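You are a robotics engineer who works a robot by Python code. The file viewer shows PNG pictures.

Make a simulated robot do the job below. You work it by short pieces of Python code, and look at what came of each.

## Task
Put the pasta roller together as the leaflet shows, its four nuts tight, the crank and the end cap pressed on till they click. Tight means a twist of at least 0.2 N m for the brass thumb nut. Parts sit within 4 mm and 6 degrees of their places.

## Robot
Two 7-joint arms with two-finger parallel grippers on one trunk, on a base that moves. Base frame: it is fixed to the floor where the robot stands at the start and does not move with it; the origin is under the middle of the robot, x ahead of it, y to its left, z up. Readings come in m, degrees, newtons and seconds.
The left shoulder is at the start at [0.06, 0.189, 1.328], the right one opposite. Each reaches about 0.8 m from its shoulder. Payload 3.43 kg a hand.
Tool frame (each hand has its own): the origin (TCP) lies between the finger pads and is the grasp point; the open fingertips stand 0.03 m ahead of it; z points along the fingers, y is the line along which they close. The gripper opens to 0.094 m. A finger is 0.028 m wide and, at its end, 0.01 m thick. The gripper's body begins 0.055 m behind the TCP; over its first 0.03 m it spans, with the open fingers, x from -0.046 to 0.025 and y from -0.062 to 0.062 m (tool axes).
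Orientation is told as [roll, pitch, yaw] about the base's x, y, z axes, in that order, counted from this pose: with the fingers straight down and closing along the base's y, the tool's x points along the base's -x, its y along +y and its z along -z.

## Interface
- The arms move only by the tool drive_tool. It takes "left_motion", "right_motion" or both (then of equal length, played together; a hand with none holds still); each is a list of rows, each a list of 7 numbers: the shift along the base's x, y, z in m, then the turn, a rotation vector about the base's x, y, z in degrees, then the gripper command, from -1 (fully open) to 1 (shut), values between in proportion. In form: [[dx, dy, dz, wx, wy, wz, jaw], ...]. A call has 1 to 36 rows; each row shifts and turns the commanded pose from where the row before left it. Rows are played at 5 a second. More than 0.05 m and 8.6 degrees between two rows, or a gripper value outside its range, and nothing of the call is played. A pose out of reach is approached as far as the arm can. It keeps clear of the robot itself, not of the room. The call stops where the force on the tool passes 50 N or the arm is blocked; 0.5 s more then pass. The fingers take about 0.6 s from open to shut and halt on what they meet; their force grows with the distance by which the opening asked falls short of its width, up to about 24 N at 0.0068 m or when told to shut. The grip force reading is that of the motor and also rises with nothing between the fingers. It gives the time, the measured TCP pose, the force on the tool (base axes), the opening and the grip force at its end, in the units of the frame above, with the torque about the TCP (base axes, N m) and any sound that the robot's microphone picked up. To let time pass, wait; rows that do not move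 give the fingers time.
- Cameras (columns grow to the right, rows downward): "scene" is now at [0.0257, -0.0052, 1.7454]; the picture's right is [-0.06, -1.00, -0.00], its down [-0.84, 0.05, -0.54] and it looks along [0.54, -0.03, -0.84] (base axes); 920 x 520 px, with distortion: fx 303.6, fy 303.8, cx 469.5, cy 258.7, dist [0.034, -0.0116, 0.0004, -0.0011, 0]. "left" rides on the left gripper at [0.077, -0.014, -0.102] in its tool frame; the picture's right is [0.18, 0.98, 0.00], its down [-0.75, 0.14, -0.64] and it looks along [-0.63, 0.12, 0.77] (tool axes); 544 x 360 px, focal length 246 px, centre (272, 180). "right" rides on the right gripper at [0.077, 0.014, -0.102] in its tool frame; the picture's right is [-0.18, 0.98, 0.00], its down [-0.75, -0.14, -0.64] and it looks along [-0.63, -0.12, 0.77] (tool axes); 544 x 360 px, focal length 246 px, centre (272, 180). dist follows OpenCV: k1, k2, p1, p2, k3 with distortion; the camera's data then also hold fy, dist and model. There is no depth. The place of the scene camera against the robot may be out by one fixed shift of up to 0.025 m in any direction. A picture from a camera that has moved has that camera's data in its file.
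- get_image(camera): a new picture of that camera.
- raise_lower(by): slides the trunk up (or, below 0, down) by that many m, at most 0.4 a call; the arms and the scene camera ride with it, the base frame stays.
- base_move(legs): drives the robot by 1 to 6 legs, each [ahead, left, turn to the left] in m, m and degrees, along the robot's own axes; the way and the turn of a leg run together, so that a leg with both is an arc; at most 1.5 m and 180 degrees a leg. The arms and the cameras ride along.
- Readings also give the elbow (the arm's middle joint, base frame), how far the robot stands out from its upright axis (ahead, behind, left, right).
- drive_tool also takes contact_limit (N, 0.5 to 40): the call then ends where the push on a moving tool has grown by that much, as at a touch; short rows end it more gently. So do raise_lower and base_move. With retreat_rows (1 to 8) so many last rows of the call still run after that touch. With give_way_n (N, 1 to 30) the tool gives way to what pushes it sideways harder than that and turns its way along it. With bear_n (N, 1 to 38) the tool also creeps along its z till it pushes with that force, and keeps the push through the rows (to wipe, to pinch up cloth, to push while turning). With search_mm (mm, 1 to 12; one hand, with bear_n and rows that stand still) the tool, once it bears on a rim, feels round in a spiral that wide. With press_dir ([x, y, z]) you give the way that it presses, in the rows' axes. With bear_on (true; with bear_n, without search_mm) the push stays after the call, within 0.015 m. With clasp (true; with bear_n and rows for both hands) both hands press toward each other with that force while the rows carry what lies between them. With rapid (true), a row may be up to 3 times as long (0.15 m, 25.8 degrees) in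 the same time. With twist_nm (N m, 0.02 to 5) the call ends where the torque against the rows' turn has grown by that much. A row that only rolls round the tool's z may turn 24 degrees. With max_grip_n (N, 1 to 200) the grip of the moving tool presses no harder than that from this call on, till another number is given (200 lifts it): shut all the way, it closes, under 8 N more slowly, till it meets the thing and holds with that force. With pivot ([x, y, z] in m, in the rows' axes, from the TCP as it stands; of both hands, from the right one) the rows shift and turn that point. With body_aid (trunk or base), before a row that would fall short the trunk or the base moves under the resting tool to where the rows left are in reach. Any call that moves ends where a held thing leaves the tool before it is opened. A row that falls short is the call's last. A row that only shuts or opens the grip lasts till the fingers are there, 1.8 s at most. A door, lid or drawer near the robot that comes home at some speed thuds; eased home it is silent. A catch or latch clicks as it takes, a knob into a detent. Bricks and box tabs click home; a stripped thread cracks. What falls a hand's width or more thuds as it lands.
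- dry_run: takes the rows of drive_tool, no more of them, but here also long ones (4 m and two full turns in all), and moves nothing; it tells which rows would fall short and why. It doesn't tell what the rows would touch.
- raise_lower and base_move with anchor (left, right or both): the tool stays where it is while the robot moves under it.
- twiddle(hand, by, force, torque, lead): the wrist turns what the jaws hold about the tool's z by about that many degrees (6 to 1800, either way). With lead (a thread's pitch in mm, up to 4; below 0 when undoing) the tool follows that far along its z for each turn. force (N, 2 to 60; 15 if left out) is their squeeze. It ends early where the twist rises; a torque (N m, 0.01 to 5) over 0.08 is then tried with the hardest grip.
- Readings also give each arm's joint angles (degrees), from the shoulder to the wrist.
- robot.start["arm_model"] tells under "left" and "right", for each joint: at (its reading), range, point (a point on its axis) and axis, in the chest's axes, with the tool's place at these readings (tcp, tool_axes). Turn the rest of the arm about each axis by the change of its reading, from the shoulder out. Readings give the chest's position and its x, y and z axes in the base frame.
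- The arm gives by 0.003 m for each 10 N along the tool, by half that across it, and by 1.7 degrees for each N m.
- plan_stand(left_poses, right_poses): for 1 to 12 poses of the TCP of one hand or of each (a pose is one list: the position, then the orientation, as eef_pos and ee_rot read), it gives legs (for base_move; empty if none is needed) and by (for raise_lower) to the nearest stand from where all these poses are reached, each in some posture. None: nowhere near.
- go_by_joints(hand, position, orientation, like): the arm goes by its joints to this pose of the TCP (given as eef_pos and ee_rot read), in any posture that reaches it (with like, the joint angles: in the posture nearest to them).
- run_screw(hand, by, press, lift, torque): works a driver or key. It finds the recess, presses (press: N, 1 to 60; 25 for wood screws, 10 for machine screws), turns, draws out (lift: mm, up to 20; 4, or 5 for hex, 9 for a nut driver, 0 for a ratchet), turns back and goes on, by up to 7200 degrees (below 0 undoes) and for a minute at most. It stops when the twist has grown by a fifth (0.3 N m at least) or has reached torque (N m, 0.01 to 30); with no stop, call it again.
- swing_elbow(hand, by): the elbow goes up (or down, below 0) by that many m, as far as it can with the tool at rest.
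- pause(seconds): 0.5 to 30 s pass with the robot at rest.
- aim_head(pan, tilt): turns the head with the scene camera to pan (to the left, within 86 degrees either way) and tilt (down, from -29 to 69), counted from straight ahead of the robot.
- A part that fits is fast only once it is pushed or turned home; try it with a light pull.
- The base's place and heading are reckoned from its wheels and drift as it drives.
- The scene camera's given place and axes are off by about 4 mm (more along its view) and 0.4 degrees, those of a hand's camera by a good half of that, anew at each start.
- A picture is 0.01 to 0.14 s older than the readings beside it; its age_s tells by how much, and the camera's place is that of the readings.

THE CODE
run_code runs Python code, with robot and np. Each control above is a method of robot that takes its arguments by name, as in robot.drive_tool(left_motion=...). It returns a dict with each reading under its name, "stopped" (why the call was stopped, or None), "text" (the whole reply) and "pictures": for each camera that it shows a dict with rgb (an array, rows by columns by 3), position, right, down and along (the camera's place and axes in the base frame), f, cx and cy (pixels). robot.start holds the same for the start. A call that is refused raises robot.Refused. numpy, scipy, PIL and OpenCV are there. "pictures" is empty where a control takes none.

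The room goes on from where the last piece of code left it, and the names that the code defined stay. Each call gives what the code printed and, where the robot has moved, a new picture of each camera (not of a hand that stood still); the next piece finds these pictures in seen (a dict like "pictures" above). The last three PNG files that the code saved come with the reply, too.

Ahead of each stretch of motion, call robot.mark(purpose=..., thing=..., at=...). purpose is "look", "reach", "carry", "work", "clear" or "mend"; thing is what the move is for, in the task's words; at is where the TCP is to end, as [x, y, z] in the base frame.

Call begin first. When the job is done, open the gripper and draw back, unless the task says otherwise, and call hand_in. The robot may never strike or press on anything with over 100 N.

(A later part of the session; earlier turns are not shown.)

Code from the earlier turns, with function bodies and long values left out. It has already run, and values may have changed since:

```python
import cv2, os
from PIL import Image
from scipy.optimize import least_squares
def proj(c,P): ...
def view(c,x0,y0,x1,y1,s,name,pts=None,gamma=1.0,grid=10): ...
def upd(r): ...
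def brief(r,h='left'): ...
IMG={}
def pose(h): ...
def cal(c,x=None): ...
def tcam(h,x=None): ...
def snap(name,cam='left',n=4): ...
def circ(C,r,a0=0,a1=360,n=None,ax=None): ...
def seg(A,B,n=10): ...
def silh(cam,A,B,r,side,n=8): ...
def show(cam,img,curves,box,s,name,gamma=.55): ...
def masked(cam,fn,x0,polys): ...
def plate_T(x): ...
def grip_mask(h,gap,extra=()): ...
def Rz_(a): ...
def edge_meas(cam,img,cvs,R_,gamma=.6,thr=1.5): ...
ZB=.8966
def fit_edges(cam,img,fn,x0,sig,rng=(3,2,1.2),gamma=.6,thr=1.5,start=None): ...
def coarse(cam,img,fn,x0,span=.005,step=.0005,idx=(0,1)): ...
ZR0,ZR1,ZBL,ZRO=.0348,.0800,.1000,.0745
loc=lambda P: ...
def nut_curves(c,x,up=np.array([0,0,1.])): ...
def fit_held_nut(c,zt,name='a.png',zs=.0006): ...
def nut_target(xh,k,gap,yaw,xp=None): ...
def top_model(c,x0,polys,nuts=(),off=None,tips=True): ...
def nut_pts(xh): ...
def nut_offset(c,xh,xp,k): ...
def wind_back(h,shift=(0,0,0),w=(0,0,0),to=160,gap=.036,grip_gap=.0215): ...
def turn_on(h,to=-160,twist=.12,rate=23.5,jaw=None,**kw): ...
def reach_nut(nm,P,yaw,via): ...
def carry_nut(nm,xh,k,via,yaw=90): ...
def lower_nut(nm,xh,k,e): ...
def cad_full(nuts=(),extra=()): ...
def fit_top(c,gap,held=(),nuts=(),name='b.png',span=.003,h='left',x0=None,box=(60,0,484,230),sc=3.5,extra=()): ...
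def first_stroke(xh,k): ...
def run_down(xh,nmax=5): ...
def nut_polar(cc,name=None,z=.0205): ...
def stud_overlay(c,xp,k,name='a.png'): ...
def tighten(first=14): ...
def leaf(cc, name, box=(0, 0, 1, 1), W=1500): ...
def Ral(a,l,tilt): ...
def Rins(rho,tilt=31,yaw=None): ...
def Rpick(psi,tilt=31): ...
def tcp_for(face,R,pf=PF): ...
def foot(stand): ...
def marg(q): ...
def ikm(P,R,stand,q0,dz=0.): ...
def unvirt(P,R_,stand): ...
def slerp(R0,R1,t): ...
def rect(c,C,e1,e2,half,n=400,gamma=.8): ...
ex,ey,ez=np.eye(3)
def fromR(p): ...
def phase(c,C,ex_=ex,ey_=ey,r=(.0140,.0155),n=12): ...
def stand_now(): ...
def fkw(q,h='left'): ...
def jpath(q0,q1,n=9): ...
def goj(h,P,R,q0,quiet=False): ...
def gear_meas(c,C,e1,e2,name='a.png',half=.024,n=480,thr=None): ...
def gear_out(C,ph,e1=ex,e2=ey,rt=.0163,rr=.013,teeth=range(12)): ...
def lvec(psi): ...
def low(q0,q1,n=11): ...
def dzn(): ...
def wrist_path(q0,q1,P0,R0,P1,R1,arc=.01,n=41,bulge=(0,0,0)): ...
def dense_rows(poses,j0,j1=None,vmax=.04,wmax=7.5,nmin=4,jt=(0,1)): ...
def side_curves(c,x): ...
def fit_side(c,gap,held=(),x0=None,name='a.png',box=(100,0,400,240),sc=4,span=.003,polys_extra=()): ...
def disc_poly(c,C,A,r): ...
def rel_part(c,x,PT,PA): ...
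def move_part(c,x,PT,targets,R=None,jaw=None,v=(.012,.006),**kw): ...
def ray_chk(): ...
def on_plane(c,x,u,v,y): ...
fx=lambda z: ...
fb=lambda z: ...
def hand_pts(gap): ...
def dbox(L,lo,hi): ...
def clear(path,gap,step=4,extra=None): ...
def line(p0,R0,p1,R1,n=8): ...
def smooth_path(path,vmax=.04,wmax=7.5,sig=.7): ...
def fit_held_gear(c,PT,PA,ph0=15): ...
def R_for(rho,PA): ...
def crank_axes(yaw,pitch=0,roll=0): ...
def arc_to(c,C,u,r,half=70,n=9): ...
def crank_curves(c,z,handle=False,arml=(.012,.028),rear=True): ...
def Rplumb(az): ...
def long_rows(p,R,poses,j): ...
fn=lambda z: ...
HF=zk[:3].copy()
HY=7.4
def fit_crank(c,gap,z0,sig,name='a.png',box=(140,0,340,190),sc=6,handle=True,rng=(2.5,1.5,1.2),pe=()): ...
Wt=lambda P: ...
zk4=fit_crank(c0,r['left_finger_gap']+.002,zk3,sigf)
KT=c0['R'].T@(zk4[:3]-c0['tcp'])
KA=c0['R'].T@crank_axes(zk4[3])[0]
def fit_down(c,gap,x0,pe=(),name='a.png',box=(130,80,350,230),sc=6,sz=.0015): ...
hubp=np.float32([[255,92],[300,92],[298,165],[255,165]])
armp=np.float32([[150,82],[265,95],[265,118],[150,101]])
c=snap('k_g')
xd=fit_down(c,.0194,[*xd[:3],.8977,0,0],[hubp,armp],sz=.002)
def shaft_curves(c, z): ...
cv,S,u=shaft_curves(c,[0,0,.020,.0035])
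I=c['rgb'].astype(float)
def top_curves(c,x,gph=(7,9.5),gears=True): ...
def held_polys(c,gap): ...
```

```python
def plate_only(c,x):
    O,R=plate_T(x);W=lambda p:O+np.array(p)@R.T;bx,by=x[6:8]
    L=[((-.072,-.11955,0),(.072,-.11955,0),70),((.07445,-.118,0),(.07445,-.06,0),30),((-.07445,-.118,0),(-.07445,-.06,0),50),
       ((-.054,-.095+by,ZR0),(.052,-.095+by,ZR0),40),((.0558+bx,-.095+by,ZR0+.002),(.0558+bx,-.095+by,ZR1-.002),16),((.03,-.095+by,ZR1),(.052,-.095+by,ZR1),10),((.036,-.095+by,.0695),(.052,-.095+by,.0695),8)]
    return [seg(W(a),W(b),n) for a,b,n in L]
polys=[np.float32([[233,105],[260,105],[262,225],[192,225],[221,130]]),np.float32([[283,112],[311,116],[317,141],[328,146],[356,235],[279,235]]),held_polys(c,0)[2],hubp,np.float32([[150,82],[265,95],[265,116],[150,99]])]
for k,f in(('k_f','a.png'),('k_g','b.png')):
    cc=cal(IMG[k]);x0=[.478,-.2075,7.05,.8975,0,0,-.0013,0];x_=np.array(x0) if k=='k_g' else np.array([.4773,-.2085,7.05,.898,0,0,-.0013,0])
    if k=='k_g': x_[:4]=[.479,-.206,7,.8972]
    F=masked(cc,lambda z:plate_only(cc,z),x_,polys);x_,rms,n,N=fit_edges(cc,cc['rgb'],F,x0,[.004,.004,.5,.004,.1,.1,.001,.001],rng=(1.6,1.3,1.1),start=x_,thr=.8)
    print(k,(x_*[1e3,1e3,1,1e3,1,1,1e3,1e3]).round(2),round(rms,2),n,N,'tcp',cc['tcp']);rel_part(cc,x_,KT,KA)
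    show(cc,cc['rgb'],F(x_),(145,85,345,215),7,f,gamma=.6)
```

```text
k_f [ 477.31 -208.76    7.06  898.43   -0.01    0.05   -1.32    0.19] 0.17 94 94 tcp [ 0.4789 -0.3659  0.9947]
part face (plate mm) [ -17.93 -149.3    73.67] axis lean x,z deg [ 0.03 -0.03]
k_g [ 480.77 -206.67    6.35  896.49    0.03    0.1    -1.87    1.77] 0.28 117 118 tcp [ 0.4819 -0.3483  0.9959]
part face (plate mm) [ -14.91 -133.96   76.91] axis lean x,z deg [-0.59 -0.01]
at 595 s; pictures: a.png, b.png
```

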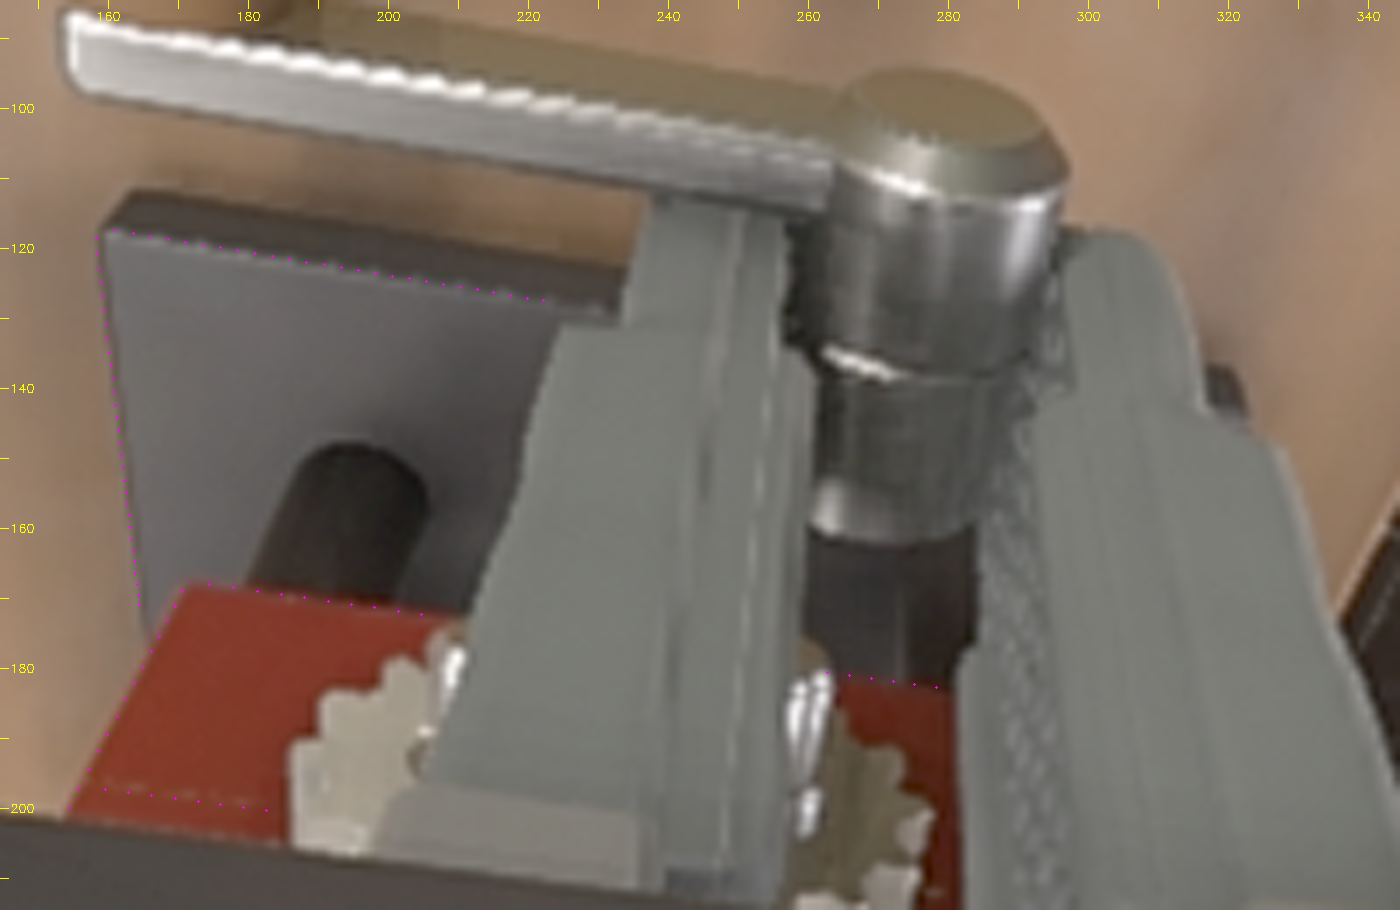

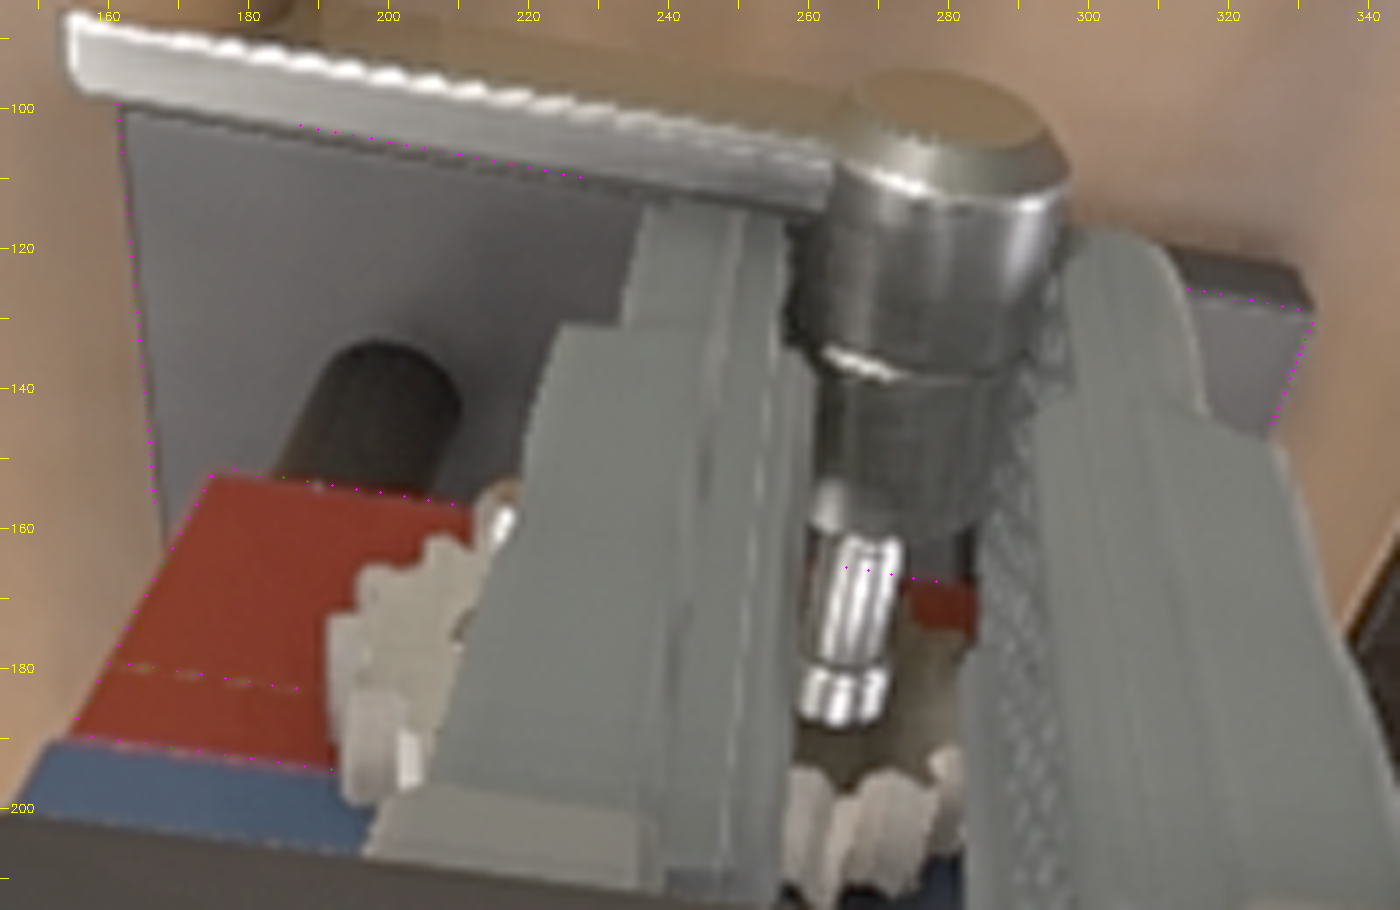

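```python
def tooth(C,t,parts=(1,1,1)):
    u=np.array([np.cos(t),0,np.sin(t)]);w=np.array([-np.sin(t),0,np.cos(t)])
    o=[seg(C+.0138*u-.0018*w,C+.0154*u-.0012*w,3),seg(C+.0163*u-.0004*w,C+.0163*u+.0004*w,3),seg(C+.0138*u+.0018*w,C+.0154*u+.0012*w,3)]
    return [a for a,k in zip(o,parts) if k]
# structure: bx_back, by, bx_front, gF(x,z,ph), gB(x,z,ph), yF, yB
S0=np.array([.0545,0,-.0568,-.0157,.0738,6.5,.0143,.0738,9.5,-.109,-.109]);SS_=np.array([.001,.0007,.001,.001,.001,3,.001,.001,3,.0003,.0005])
def struct(s,kind):
    yb=-.095+s[1];o=[]
    if kind=='side':
        o+=[seg([-.054,yb,ZR0],[.052,yb,ZR0],30),seg([s[2],yb,ZR0+.002],[s[2],yb,ZR1-.002],14),seg([s[0],yb,ZR0+.002],[s[0],yb,ZR1-.002],14),seg([-.054,yb,ZR1],[-.035,yb,ZR1],8),seg([.034,yb,ZR1],[.052,yb,ZR1],8),
            seg([-.072,-.11955,0],[.072,-.11955,0],24),seg([.07445,-.117,0],[.07445,-.03,0],12)]
        for k in(2,3,4,5,6,7,8,9): o+=tooth(np.array([s[3],s[9]+s[1],s[4]]),np.radians(s[5]+30*k),(0,1,0) if k in(2,3,8,9) else(1,1,1))
        for k in(8,9,10,11,0,1,2,3,4): o+=tooth(np.array([s[6],s[10]+s[1],s[7]]),np.radians(s[8]+30*k))
    else:
        o+=[seg([-.054,yb,ZR0],[-.02,yb,ZR0],12),seg([.025,yb,ZR0],[.052,yb,ZR0],12),seg([s[0],yb,ZR0+.002],[s[0],yb,ZR1-.002],16),seg([.033,yb,ZR1],[.052,yb,ZR1],10),
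            seg([.07445,-.118,0],[.07445,-.06,0],24),seg([-.07445,-.118,0],[-.07445,-.06,0],50),seg([-.072,-.11955,0],[-.05,-.11955,0],12)]
        if kind=='k_f': o.append(seg([0,-.11955,0],[.072,-.11955,0],24))
        for k,pp in((10,(1,1,0)),(11,(1,1,0)),(0,(1,1,0))): o+=tooth(np.array([s[6],s[10]+s[1],s[7]]),np.radians(s[8]+30*k),pp)
        for k,pp in((8,(0,1,1)),(7,(0,1,1)),(6,(0,1,1))): o+=tooth(np.array([s[3],s[9]+s[1],s[4]]),np.radians(s[5]+30*k),pp)
    return o
VW=[('g1_i','side',[.4790,-.2095,6.4,.8934,-.8,.6],[.003,.003,.6,.003,.5,.5],grip_mask('left',.040)),('k_f','k_f',[.4773,-.2085,7.05,.898,0,0],[.004,.004,.5,.004,.1,.1],polys),('k_g','k_g',[.479,-.2062,7.0,.8972,0,0],[.004,.004,.5,.004,.1,.1],polys)]
CC=[cal(IMG[v[0]]) for v in VW];X0=np.r_[S0,np.concatenate([v[2] for v in VW])];SG=np.r_[SS_,np.concatenate([v[3] for v in VW])];X=X0.copy()
def wf(i):
    def f(X):
        O,R=plate_T(X[11+6*i:17+6*i]);return [O+cv@R.T for cv in struct(X[:11],VW[i][1])]
    return f
for rg in(2,1.5,1.2,1.0):
    Fs=[masked(CC[i],wf(i),X,VW[i][4]) for i in range(3)];M=[edge_meas(CC[i],CC[i]['rgb'],Fs[i](X),rg,.6,.8) for i in range(3)]
    f=lambda X:np.r_[np.concatenate([((proj(CC[i],np.vstack(Fs[i](X)))-M[i][0])*M[i][1]).sum(1)*M[i][2]/.3 for i in range(3)]),(X-X0)/SG]
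    s=least_squares(lambda d:f(X+d*SG),np.zeros(len(X)),loss='soft_l1',diff_step=None,x_scale=1.,max_nfev=15);X=X+s.x*SG
print((X[:11]*[1e3,1e3,1e3,1e3,1e3,1,1e3,1e3,1,1e3,1e3]).round(2));Cv=np.linalg.inv(s.jac.T@s.jac)
for i in range(3):
    x_=X[11+6*i:17+6*i];print(VW[i][0],(x_*[1e3,1e3,1,1e3,1,1]).round(2),'sd z',round(1e3*np.sqrt(Cv[14+6*i,14+6*i])*SG[14+6*i],2))
    if i: rel_part(CC[i],x_,KT,KA)
    show(CC[i],CC[i]['rgb'],Fs[i](X),(145,85,345,215) if i else (180,10,360,200),7 if i else 5,'abc'[i]+'.png',gamma=.6)
```

```text
[  54.11    0.66  -55.66  -15.78   73.79    5.96   14.54   73.96    7.44 -109.85 -110.  ]
g1_i [ 478.2  -207.49    6.79  896.51    0.9     0.77] sd z 0.73
k_f [ 477.95 -207.53    7.12  896.55    0.09    0.16] sd z 0.44
part face (plate mm) [ -19.01 -150.28   75.81] axis lean x,z deg [ 0.09 -0.14]
k_g [ 479.78 -205.97    6.84  896.78    0.1     0.09] sd z 0.28
part face (plate mm) [ -15.15 -134.55   76.78] axis lean x,z deg [-0.09 -0.07]
at 595 s; pictures: a.png, b.png, c.png
```

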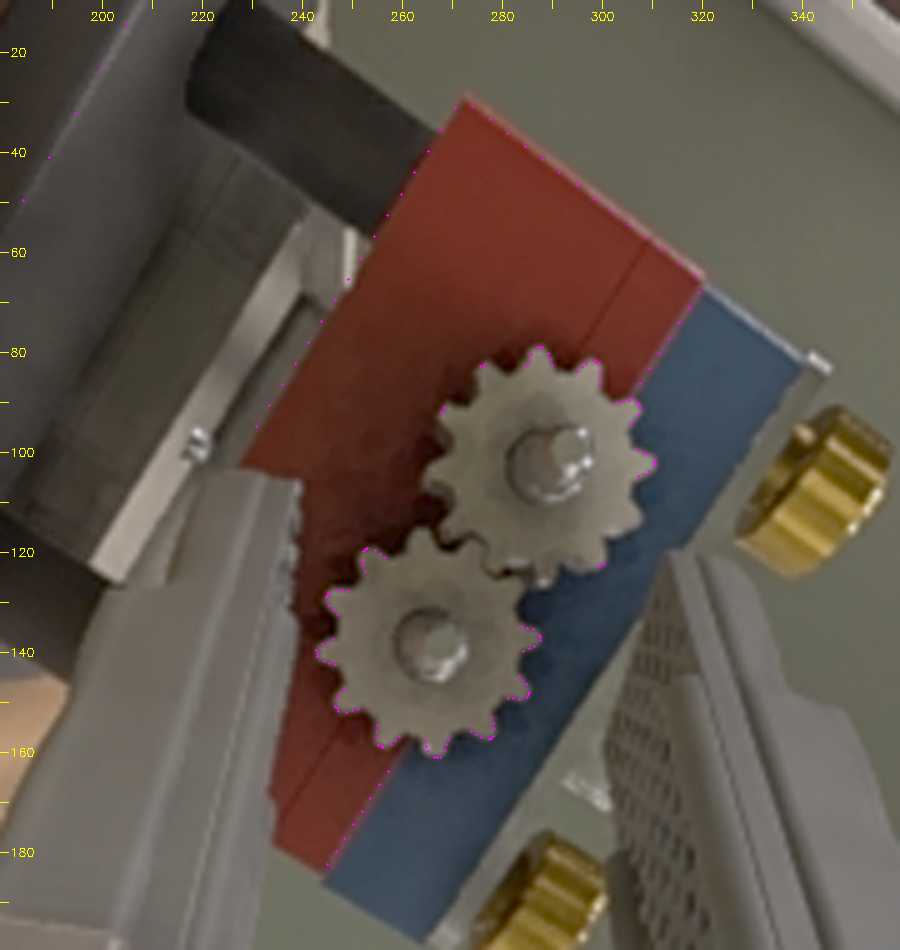

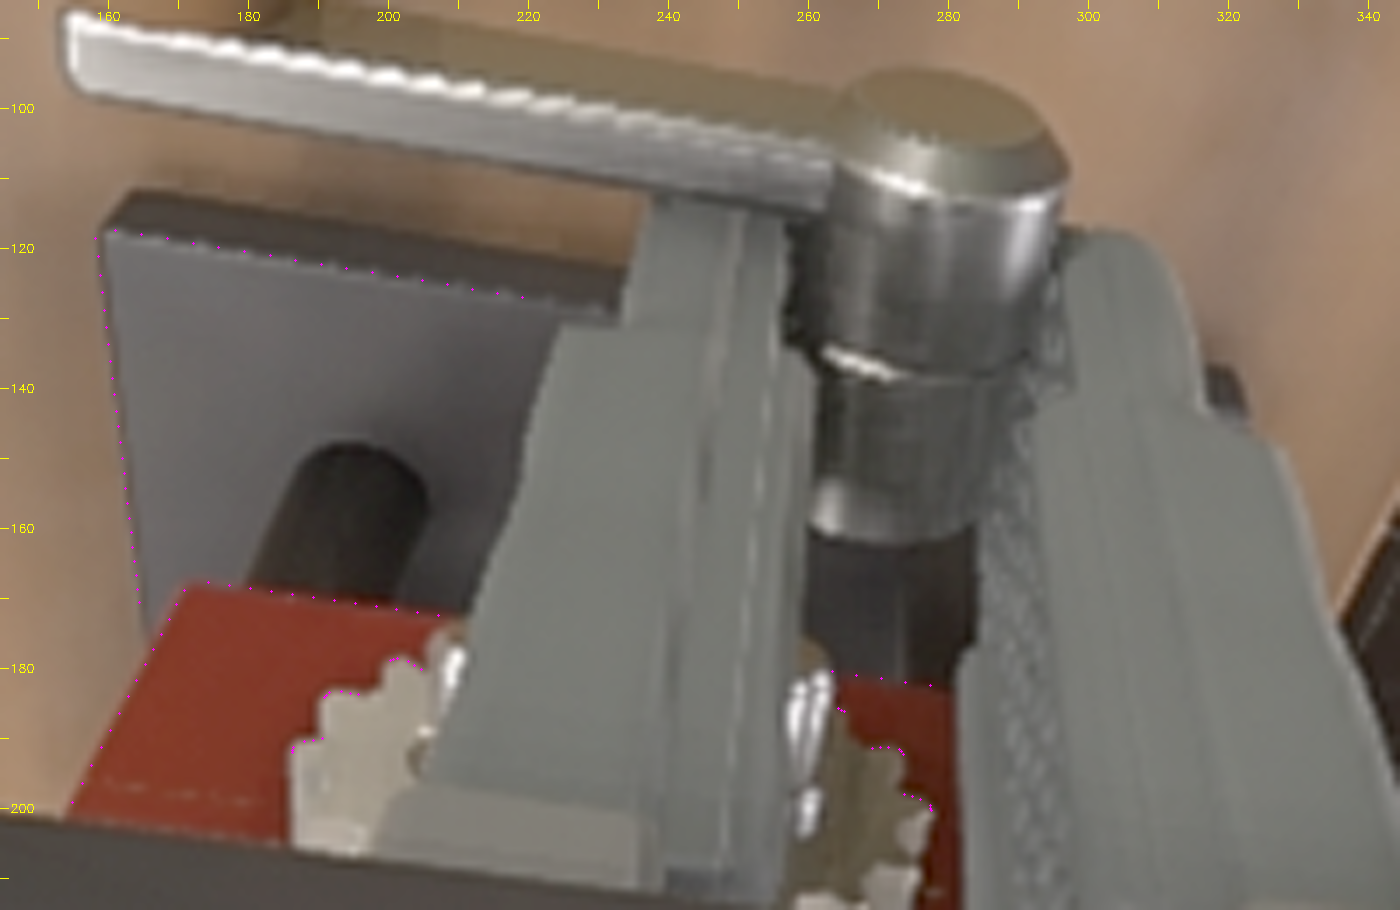

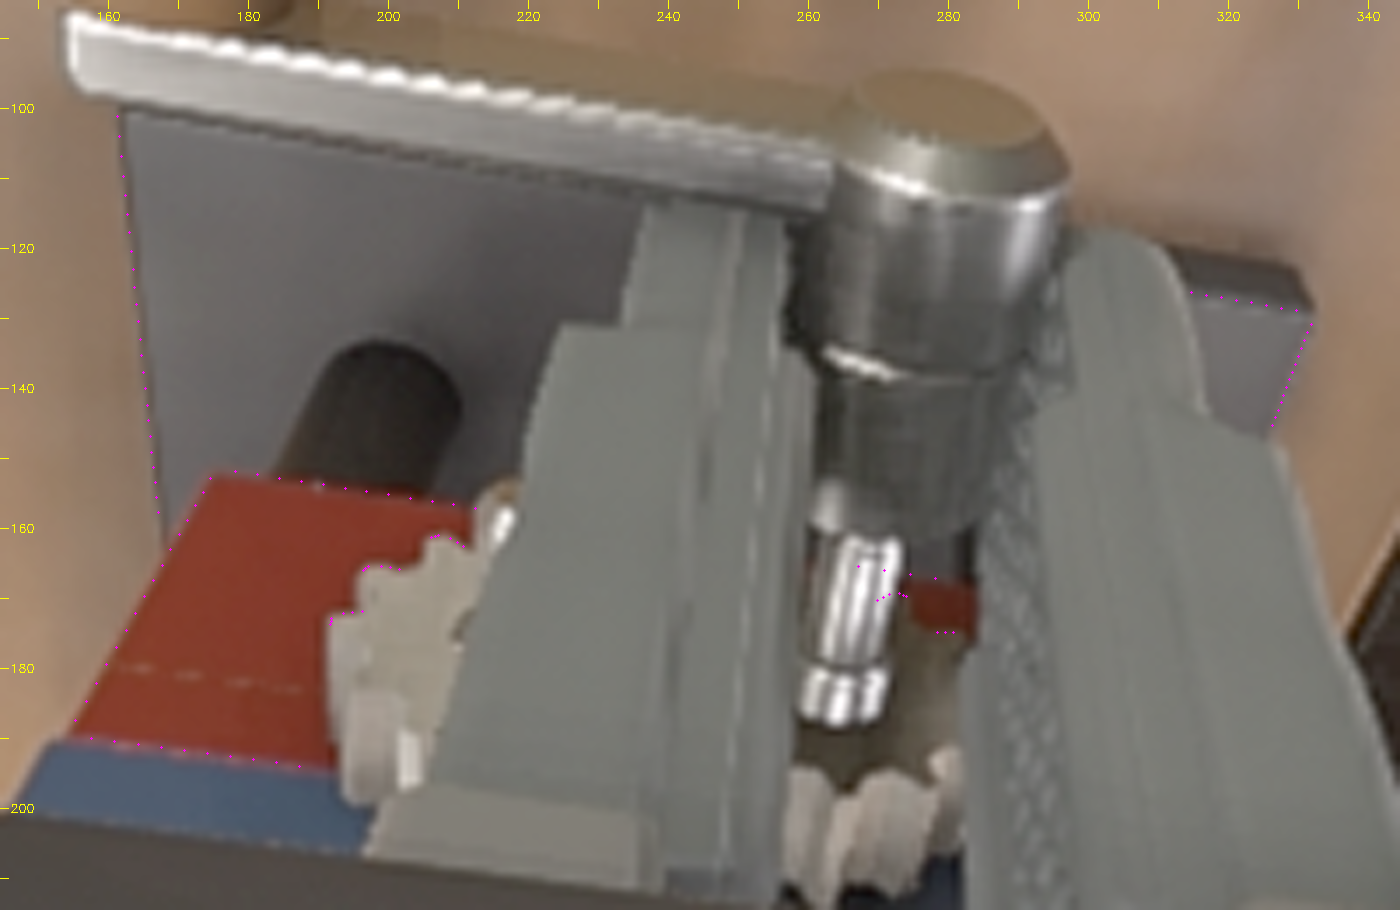

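```python
SM=X[:11].copy();xd=X[23:29].copy()
def fit_k(c,x0,pl=None,name='a.png',kind='k_g',box=(145,70,345,215)):
    x0=np.array(x0,float);x=x0.copy()
    def fw(x):
        O,R=plate_T(x);return [O+cv@R.T for cv in struct(SM,kind)]
    pl=polys if pl is None else pl
    x=coarse(c,c['rgb'],masked(c,fw,x,pl),x,.002,.0005)
    for rg in((2,1.5),(1.3,1.1,1.)):
        F=masked(c,fw,x,pl);x,rms,n,N=fit_edges(c,c['rgb'],F,x0,[.004,.004,.4,.002,.1,.1],rng=rg,start=x,thr=.8)
    print('fit',(x*[1e3,1e3,1,1e3,1,1]).round(2),round(rms,2),n,N)
    if name: show(c,c['rgb'],F(x),box,7,name,gamma=.6)
    return x
Rp_=Rz_(7.0)
rows=[[*map(float,Rp_@v),0,0,0,1] for v in[(-.0004,.001,-.0017),(-.00015,.002,-.0009),(0,.001,0)]]
r=upd(robot.drive_tool(left_motion=rows));brief(r,'left')
c=snap('k_h');xd=fit_k(c,[*xd[:3],.8966,0,0]);rel_part(c,xd,KT,KA);view(c,235,130,300,215,11,'b.png',gamma=.55)
```

```text
stop: None | t 596.1 | pos [0.4806, -0.3466, 0.991] rot [-0.2, 0.5, 96.8] F [-0.7, 0.7, -1.1] T [0.03, 0.04, -0.01] gap 0.0194 gf 24.5 q [98.0, 42.9, 28.2, 126.8, -1.3, -17.9, 71.3]
   > left joints allow a turn about the tool's z of: [240.0, -100.0]
fit [ 480.66 -207.06    6.9   895.37    0.01    0.05] 0.2 112 112
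part face (plate mm) [ -15.91 -130.68   73.86] axis lean x,z deg [-0.04 -0.13]
at 596 s; pictures: scene, left, a.png, b.png
```

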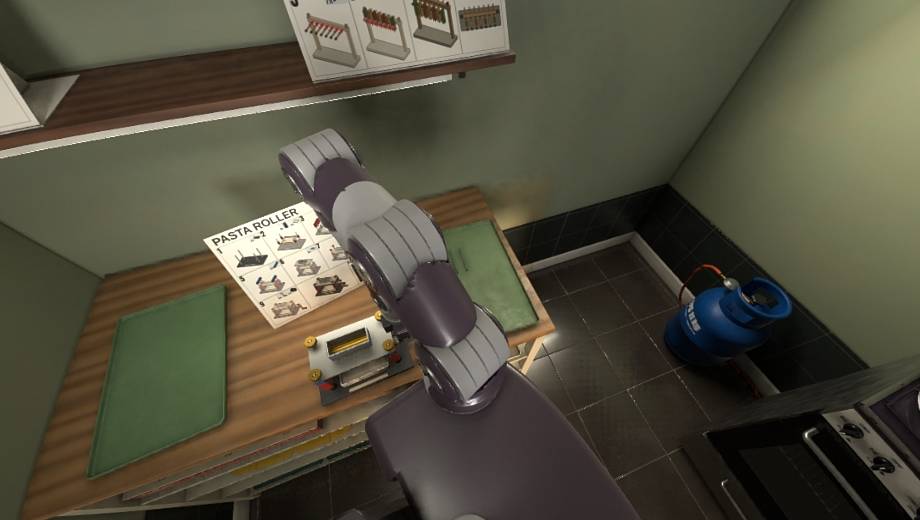

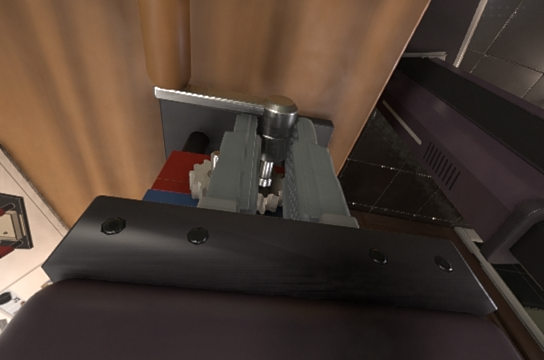

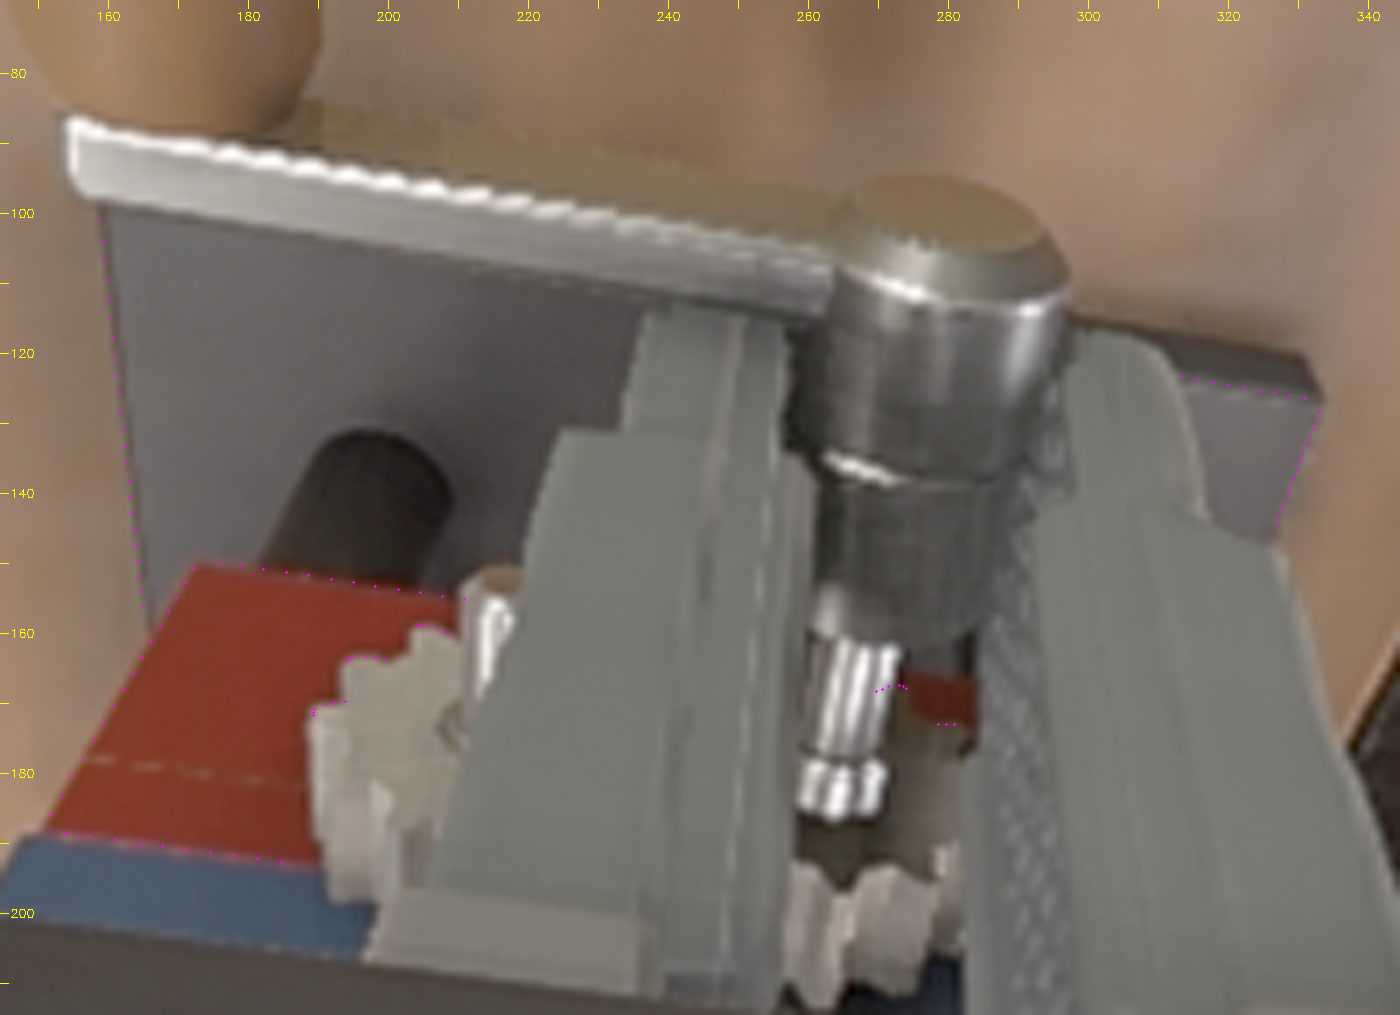

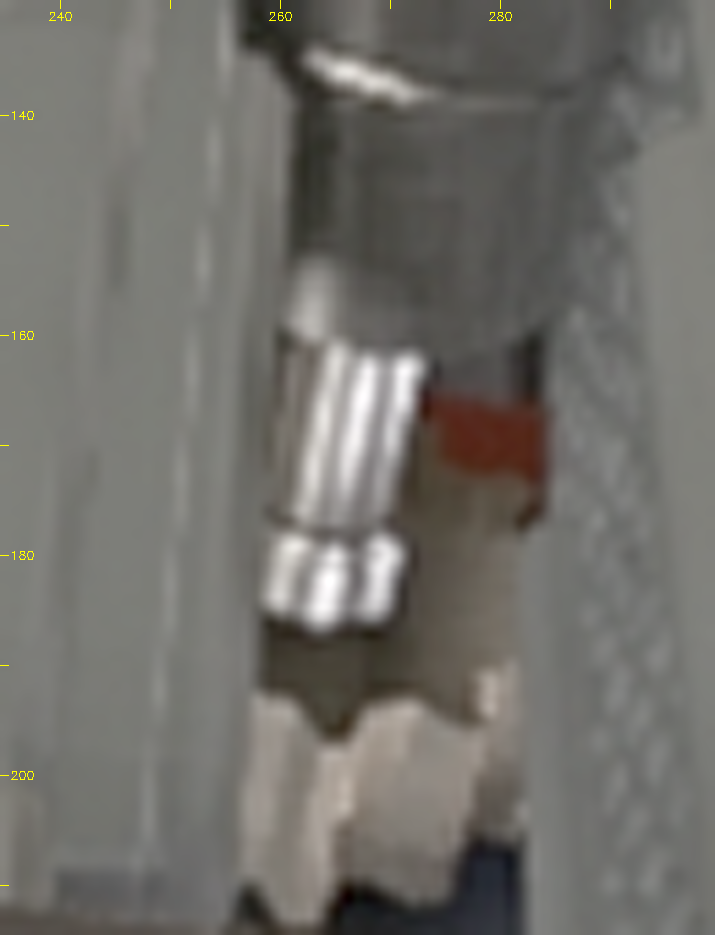

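```python
p0=pose('left')[0];robot.mark(purpose='work',thing='crank',at=[float(v) for v in p0+Rp_@[0,.014,0]])
rows=[[*map(float,Rp_@v),0,0,0,1] for v in[(.00015,.0015,.0003)]+[(0,.002,0)]*5+[(0,.0015,0)]*4]
r=upd(robot.drive_tool(left_motion=rows,contact_limit=4));brief(r,'left');print('went',Rp_.T@(pose('left')[0]-p0)*1e3)
c=snap('k_i');xd=fit_k(c,[*xd[:3],.896,0,0]);rel_part(c,xd,KT,KA);view(c,235,130,300,215,11,'b.png',gamma=.55)
```

```text
stop: stopped in row 5 (left hand): the force on the tool changed by as much as was asked; the commanded pose now lies on the row's line, as far along as the tool got | t 597.5 | pos [0.4799, -0.3424, 0.9926] rot [-0.2, 0.3, 96.9] F [-0.4, -0.8, -0.2] T [0.03, 0.01, -0.01] gap 0.0194 gf 23.9 q [99.0, 42.8, 28.1, 126.6, -1.3, -17.6, 70.3]
   > left joints allow a turn about the tool's z of: [240.0, -100.0]
   > stopped in row 5 (left hand): the force on the tool changed by as much as was asked; the commanded pose now lies on the row's line, as far along as the tool got
went [-1.6376  4.369   0.6016]
fit [ 478.54 -207.21    6.95  895.81    0.04    0.17] 0.18 106 106
part face (plate mm) [ -15.77 -126.3    74.11] axis lean x,z deg [-0.06 -0.06]
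at 597 s; pictures: scene, left, a.png, b.png
```

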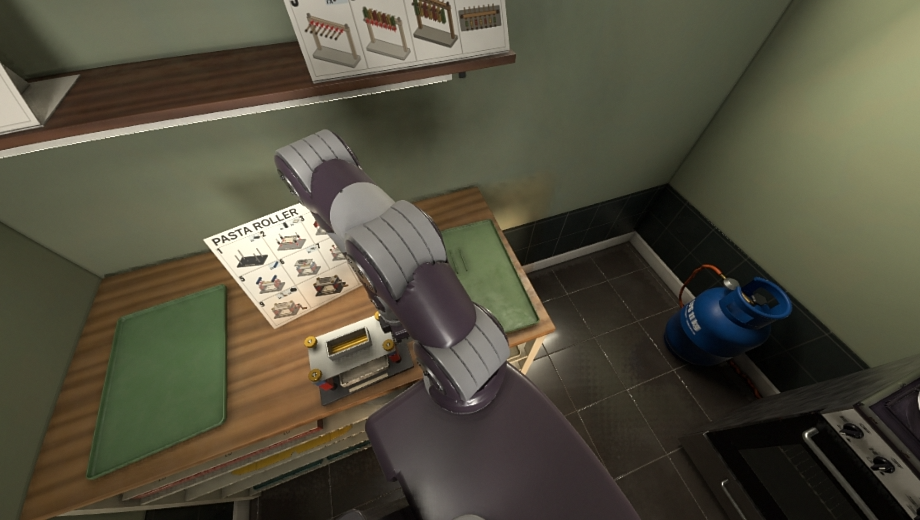

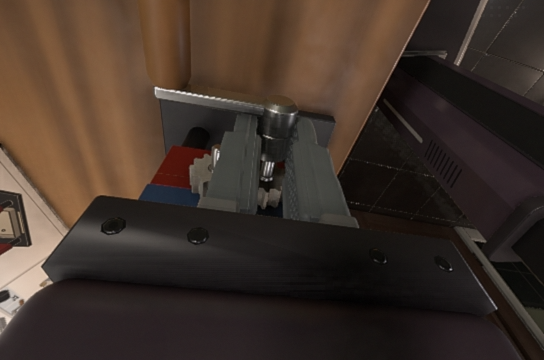

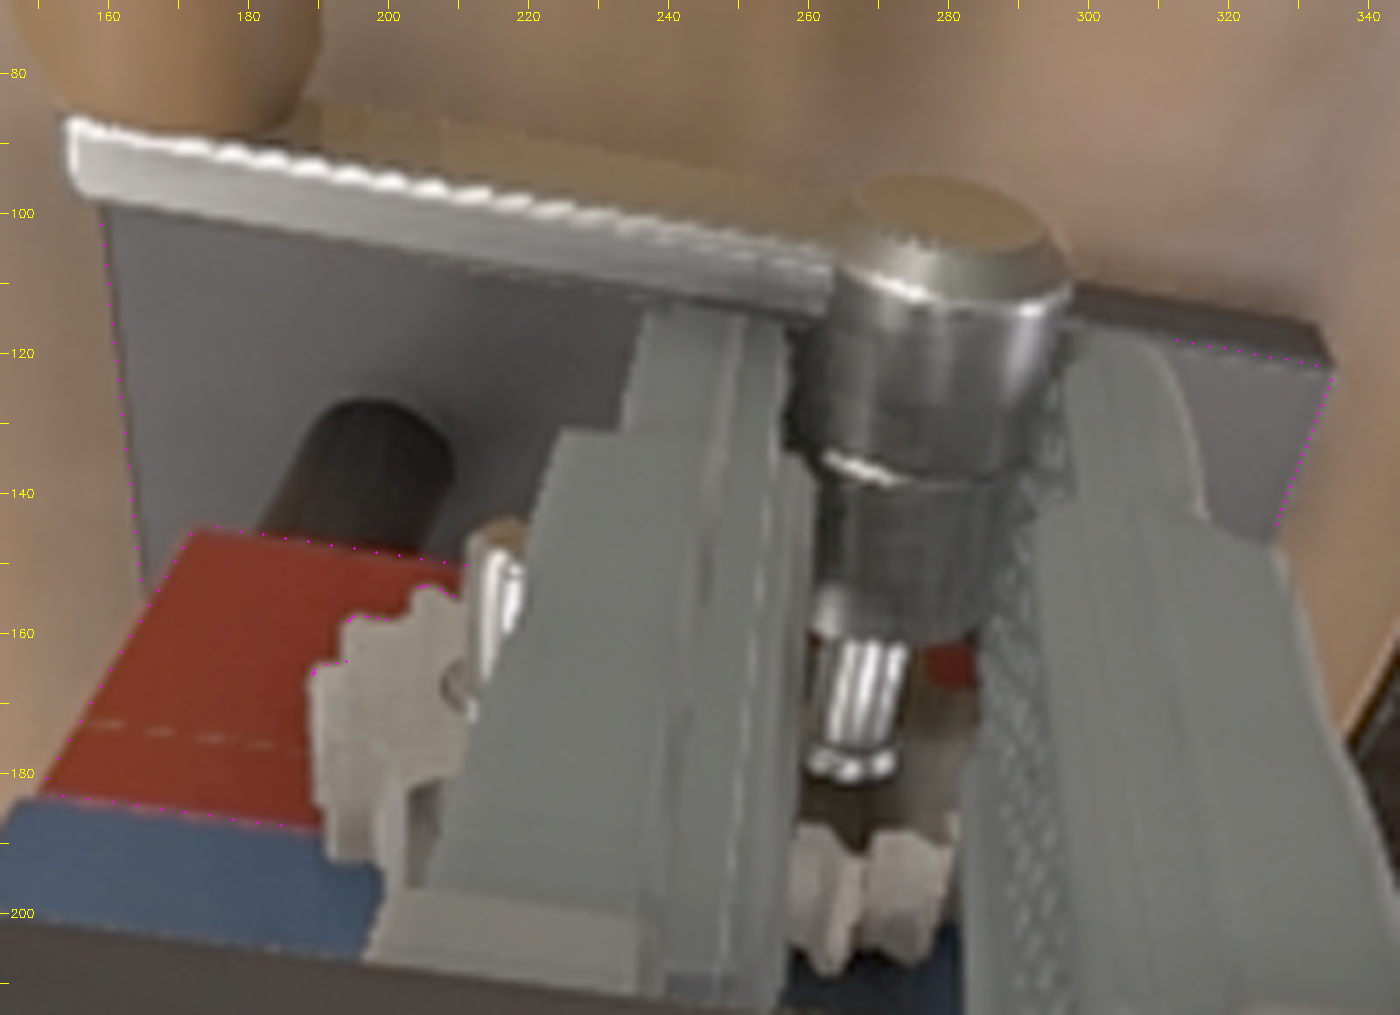

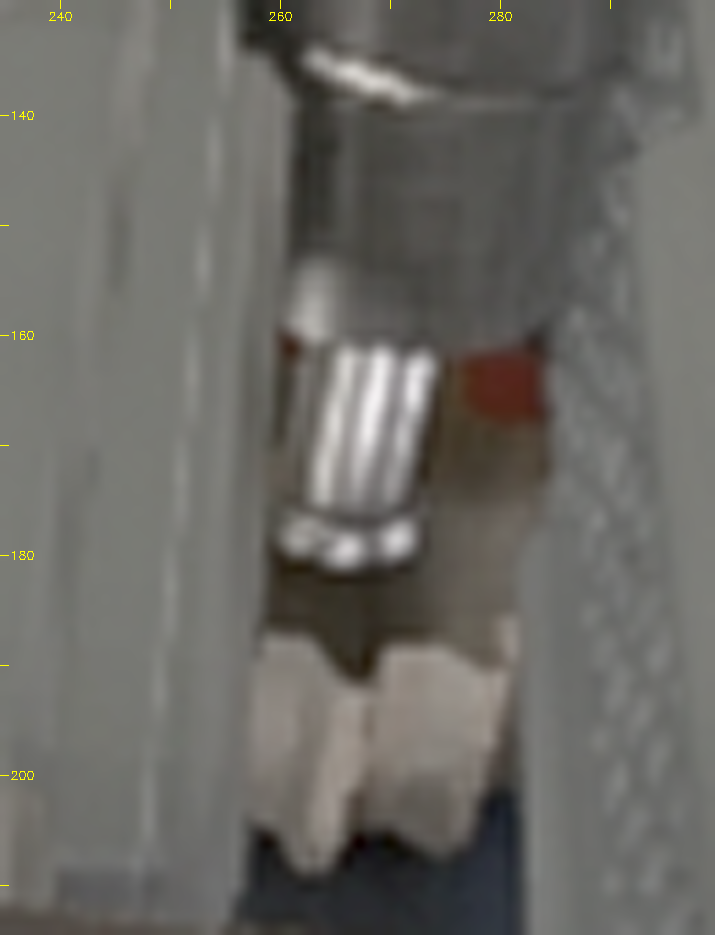

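```python
ch=cal(IMG['k_h']);xh=fit_k(ch,[.4806,-.207,6.9,.8955,0,0],name=None);ci=cal(IMG['k_i']);xi=xd
def plane_img(c,x,y,cx,cz,half,n=420):
    O,R=plate_T(x);return rect(c,O+R@[cx,y,cz],R[:,0],R[:,2],half,n,.6)
def top_img(c,x,z,cx,cy,half,n=420):
    O,R=plate_T(x);return rect(c,O+R@[cx,cy,z],R[:,0],R[:,1],half,n,.6)
def grid(a):
    a=a.copy();n=a.shape[0];a[n//2,::4]=(255,0,255);a[::4,n//2]=(255,0,255);return a
Image.fromarray(np.vstack([np.hstack([grid(plane_img(cc,x_,-.1092,-.0157,.074,.021)) for cc,x_ in((ch,xh),(ci,xi))]),np.hstack([grid(top_img(cc,x_,.0742,-.0157,-.115,.0175)) for cc,x_ in((ch,xh),(ci,xi))])])).resize((1200,1200),Image.BICUBIC).save('a.png')
cand=[]
for k,v in IMG.items():
    if v.get('cam')!='left' or k.startswith(('k_','g1','g2')): continue
    cc=cal(v);d=cc['position']-HF;q=proj(cc,HF)
    if d@lvec(HY)>.01 and (HF-cc['position'])@cc['along']>0 and 0<q[0]<544 and 0<q[1]<200+q[0]*.1: cand.append((k,np.round(d,2).tolist(),np.round(q).tolist()))
print(cand)
```

```text
fit [ 480.65 -207.06    6.91  895.35    0.01    0.05] 0.2 112 112
[]
at 597 s; pictures: a.png
```

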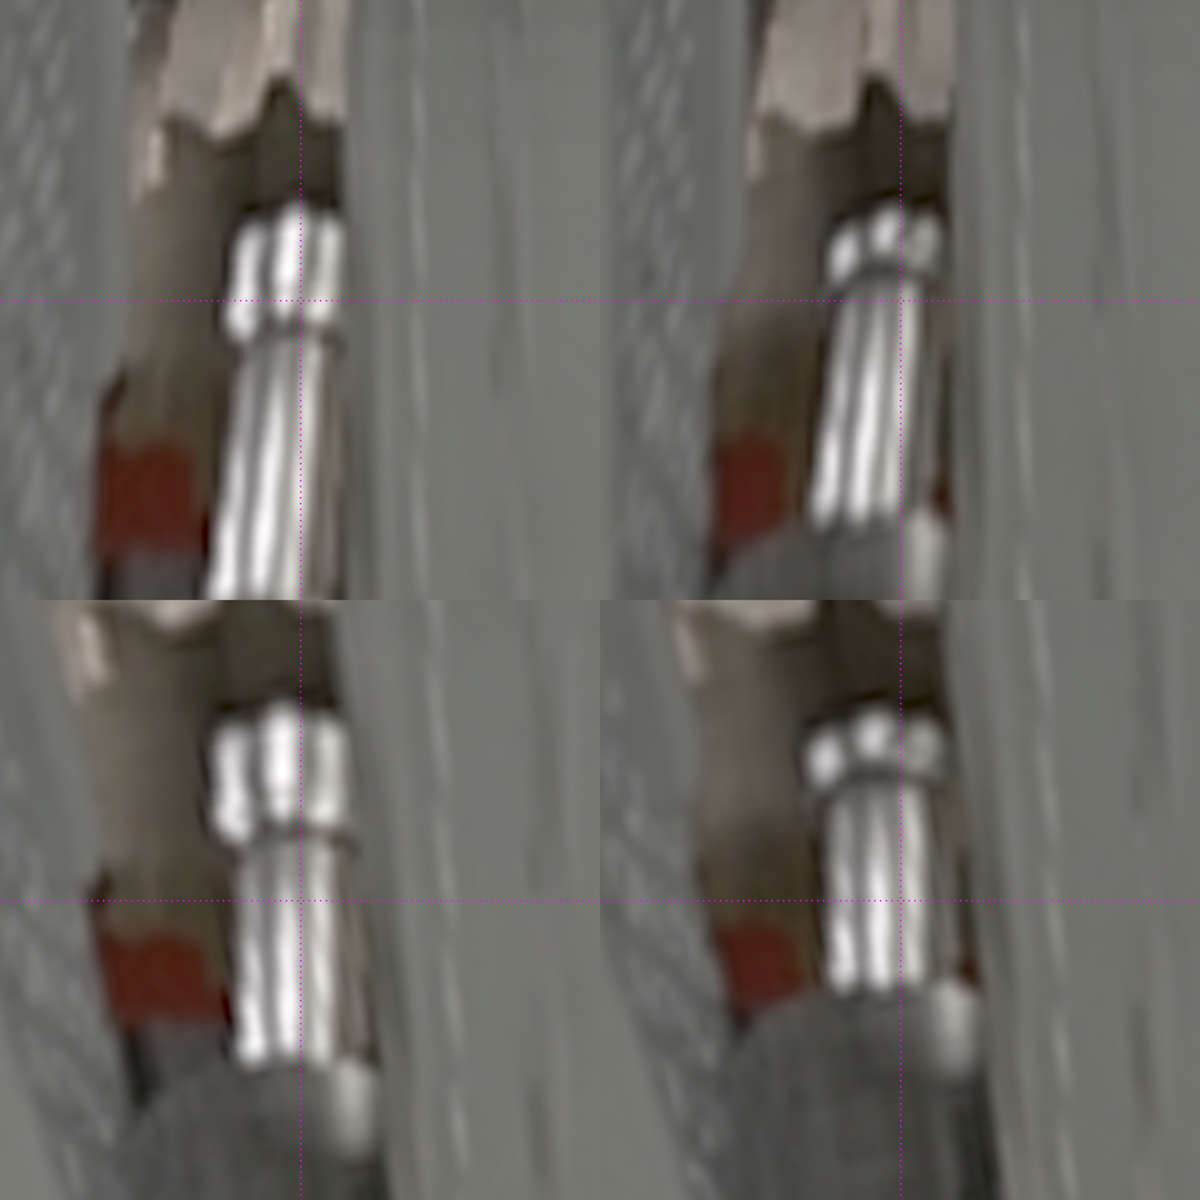

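```python
p0=pose('left')[0]
r=upd(robot.drive_tool(left_motion=[[0,0,0,0,0,0,1]]*2,bear_n=5,search_mm=2,press_dir=[float(v) for v in Rp_@ey]));brief(r,'left');print('went',Rp_.T@(pose('left')[0]-p0)*1e3)
c=snap('k_j');xd=fit_k(c,[*xd[:3],.896,0,0]);rel_part(c,xd,KT,KA);view(c,235,130,300,215,11,'b.png',gamma=.55)
```

```text
stop: stopped in row 2 (left hand): it sank and bears again, or is held from two sides; the commanded pose is now the measured one | t 603.5 | pos [0.4775, -0.3317, 0.9942] rot [-0.3, 1.2, 96.9] F [0.7, -4.3, -1.6] T [-0.07, -0.04, 0.04] gap 0.0194 gf 23.8 q [102.9, 42.5, 27.6, 126.3, -4.5, -16.2, 69.5]
   > left joints allow a turn about the tool's z of: [360.0, -100.0]
   > the left tool went since the first touch: [-0.0022, 0.0115, 0.0025]
   > stopped in row 2 (left hand): it sank and bears again, or is held from two sides; the commanded pose is now the measured one
went [-0.3539 11.6525  0.9332]
fit [ 479.28 -207.18    6.94  894.66    0.04    0.1 ] 0.2 114 115
part face (plate mm) [ -16.66 -114.98   76.06] axis lean x,z deg [-0.06 -0.97]
at 604 s; pictures: scene, left, a.png, b.png
```

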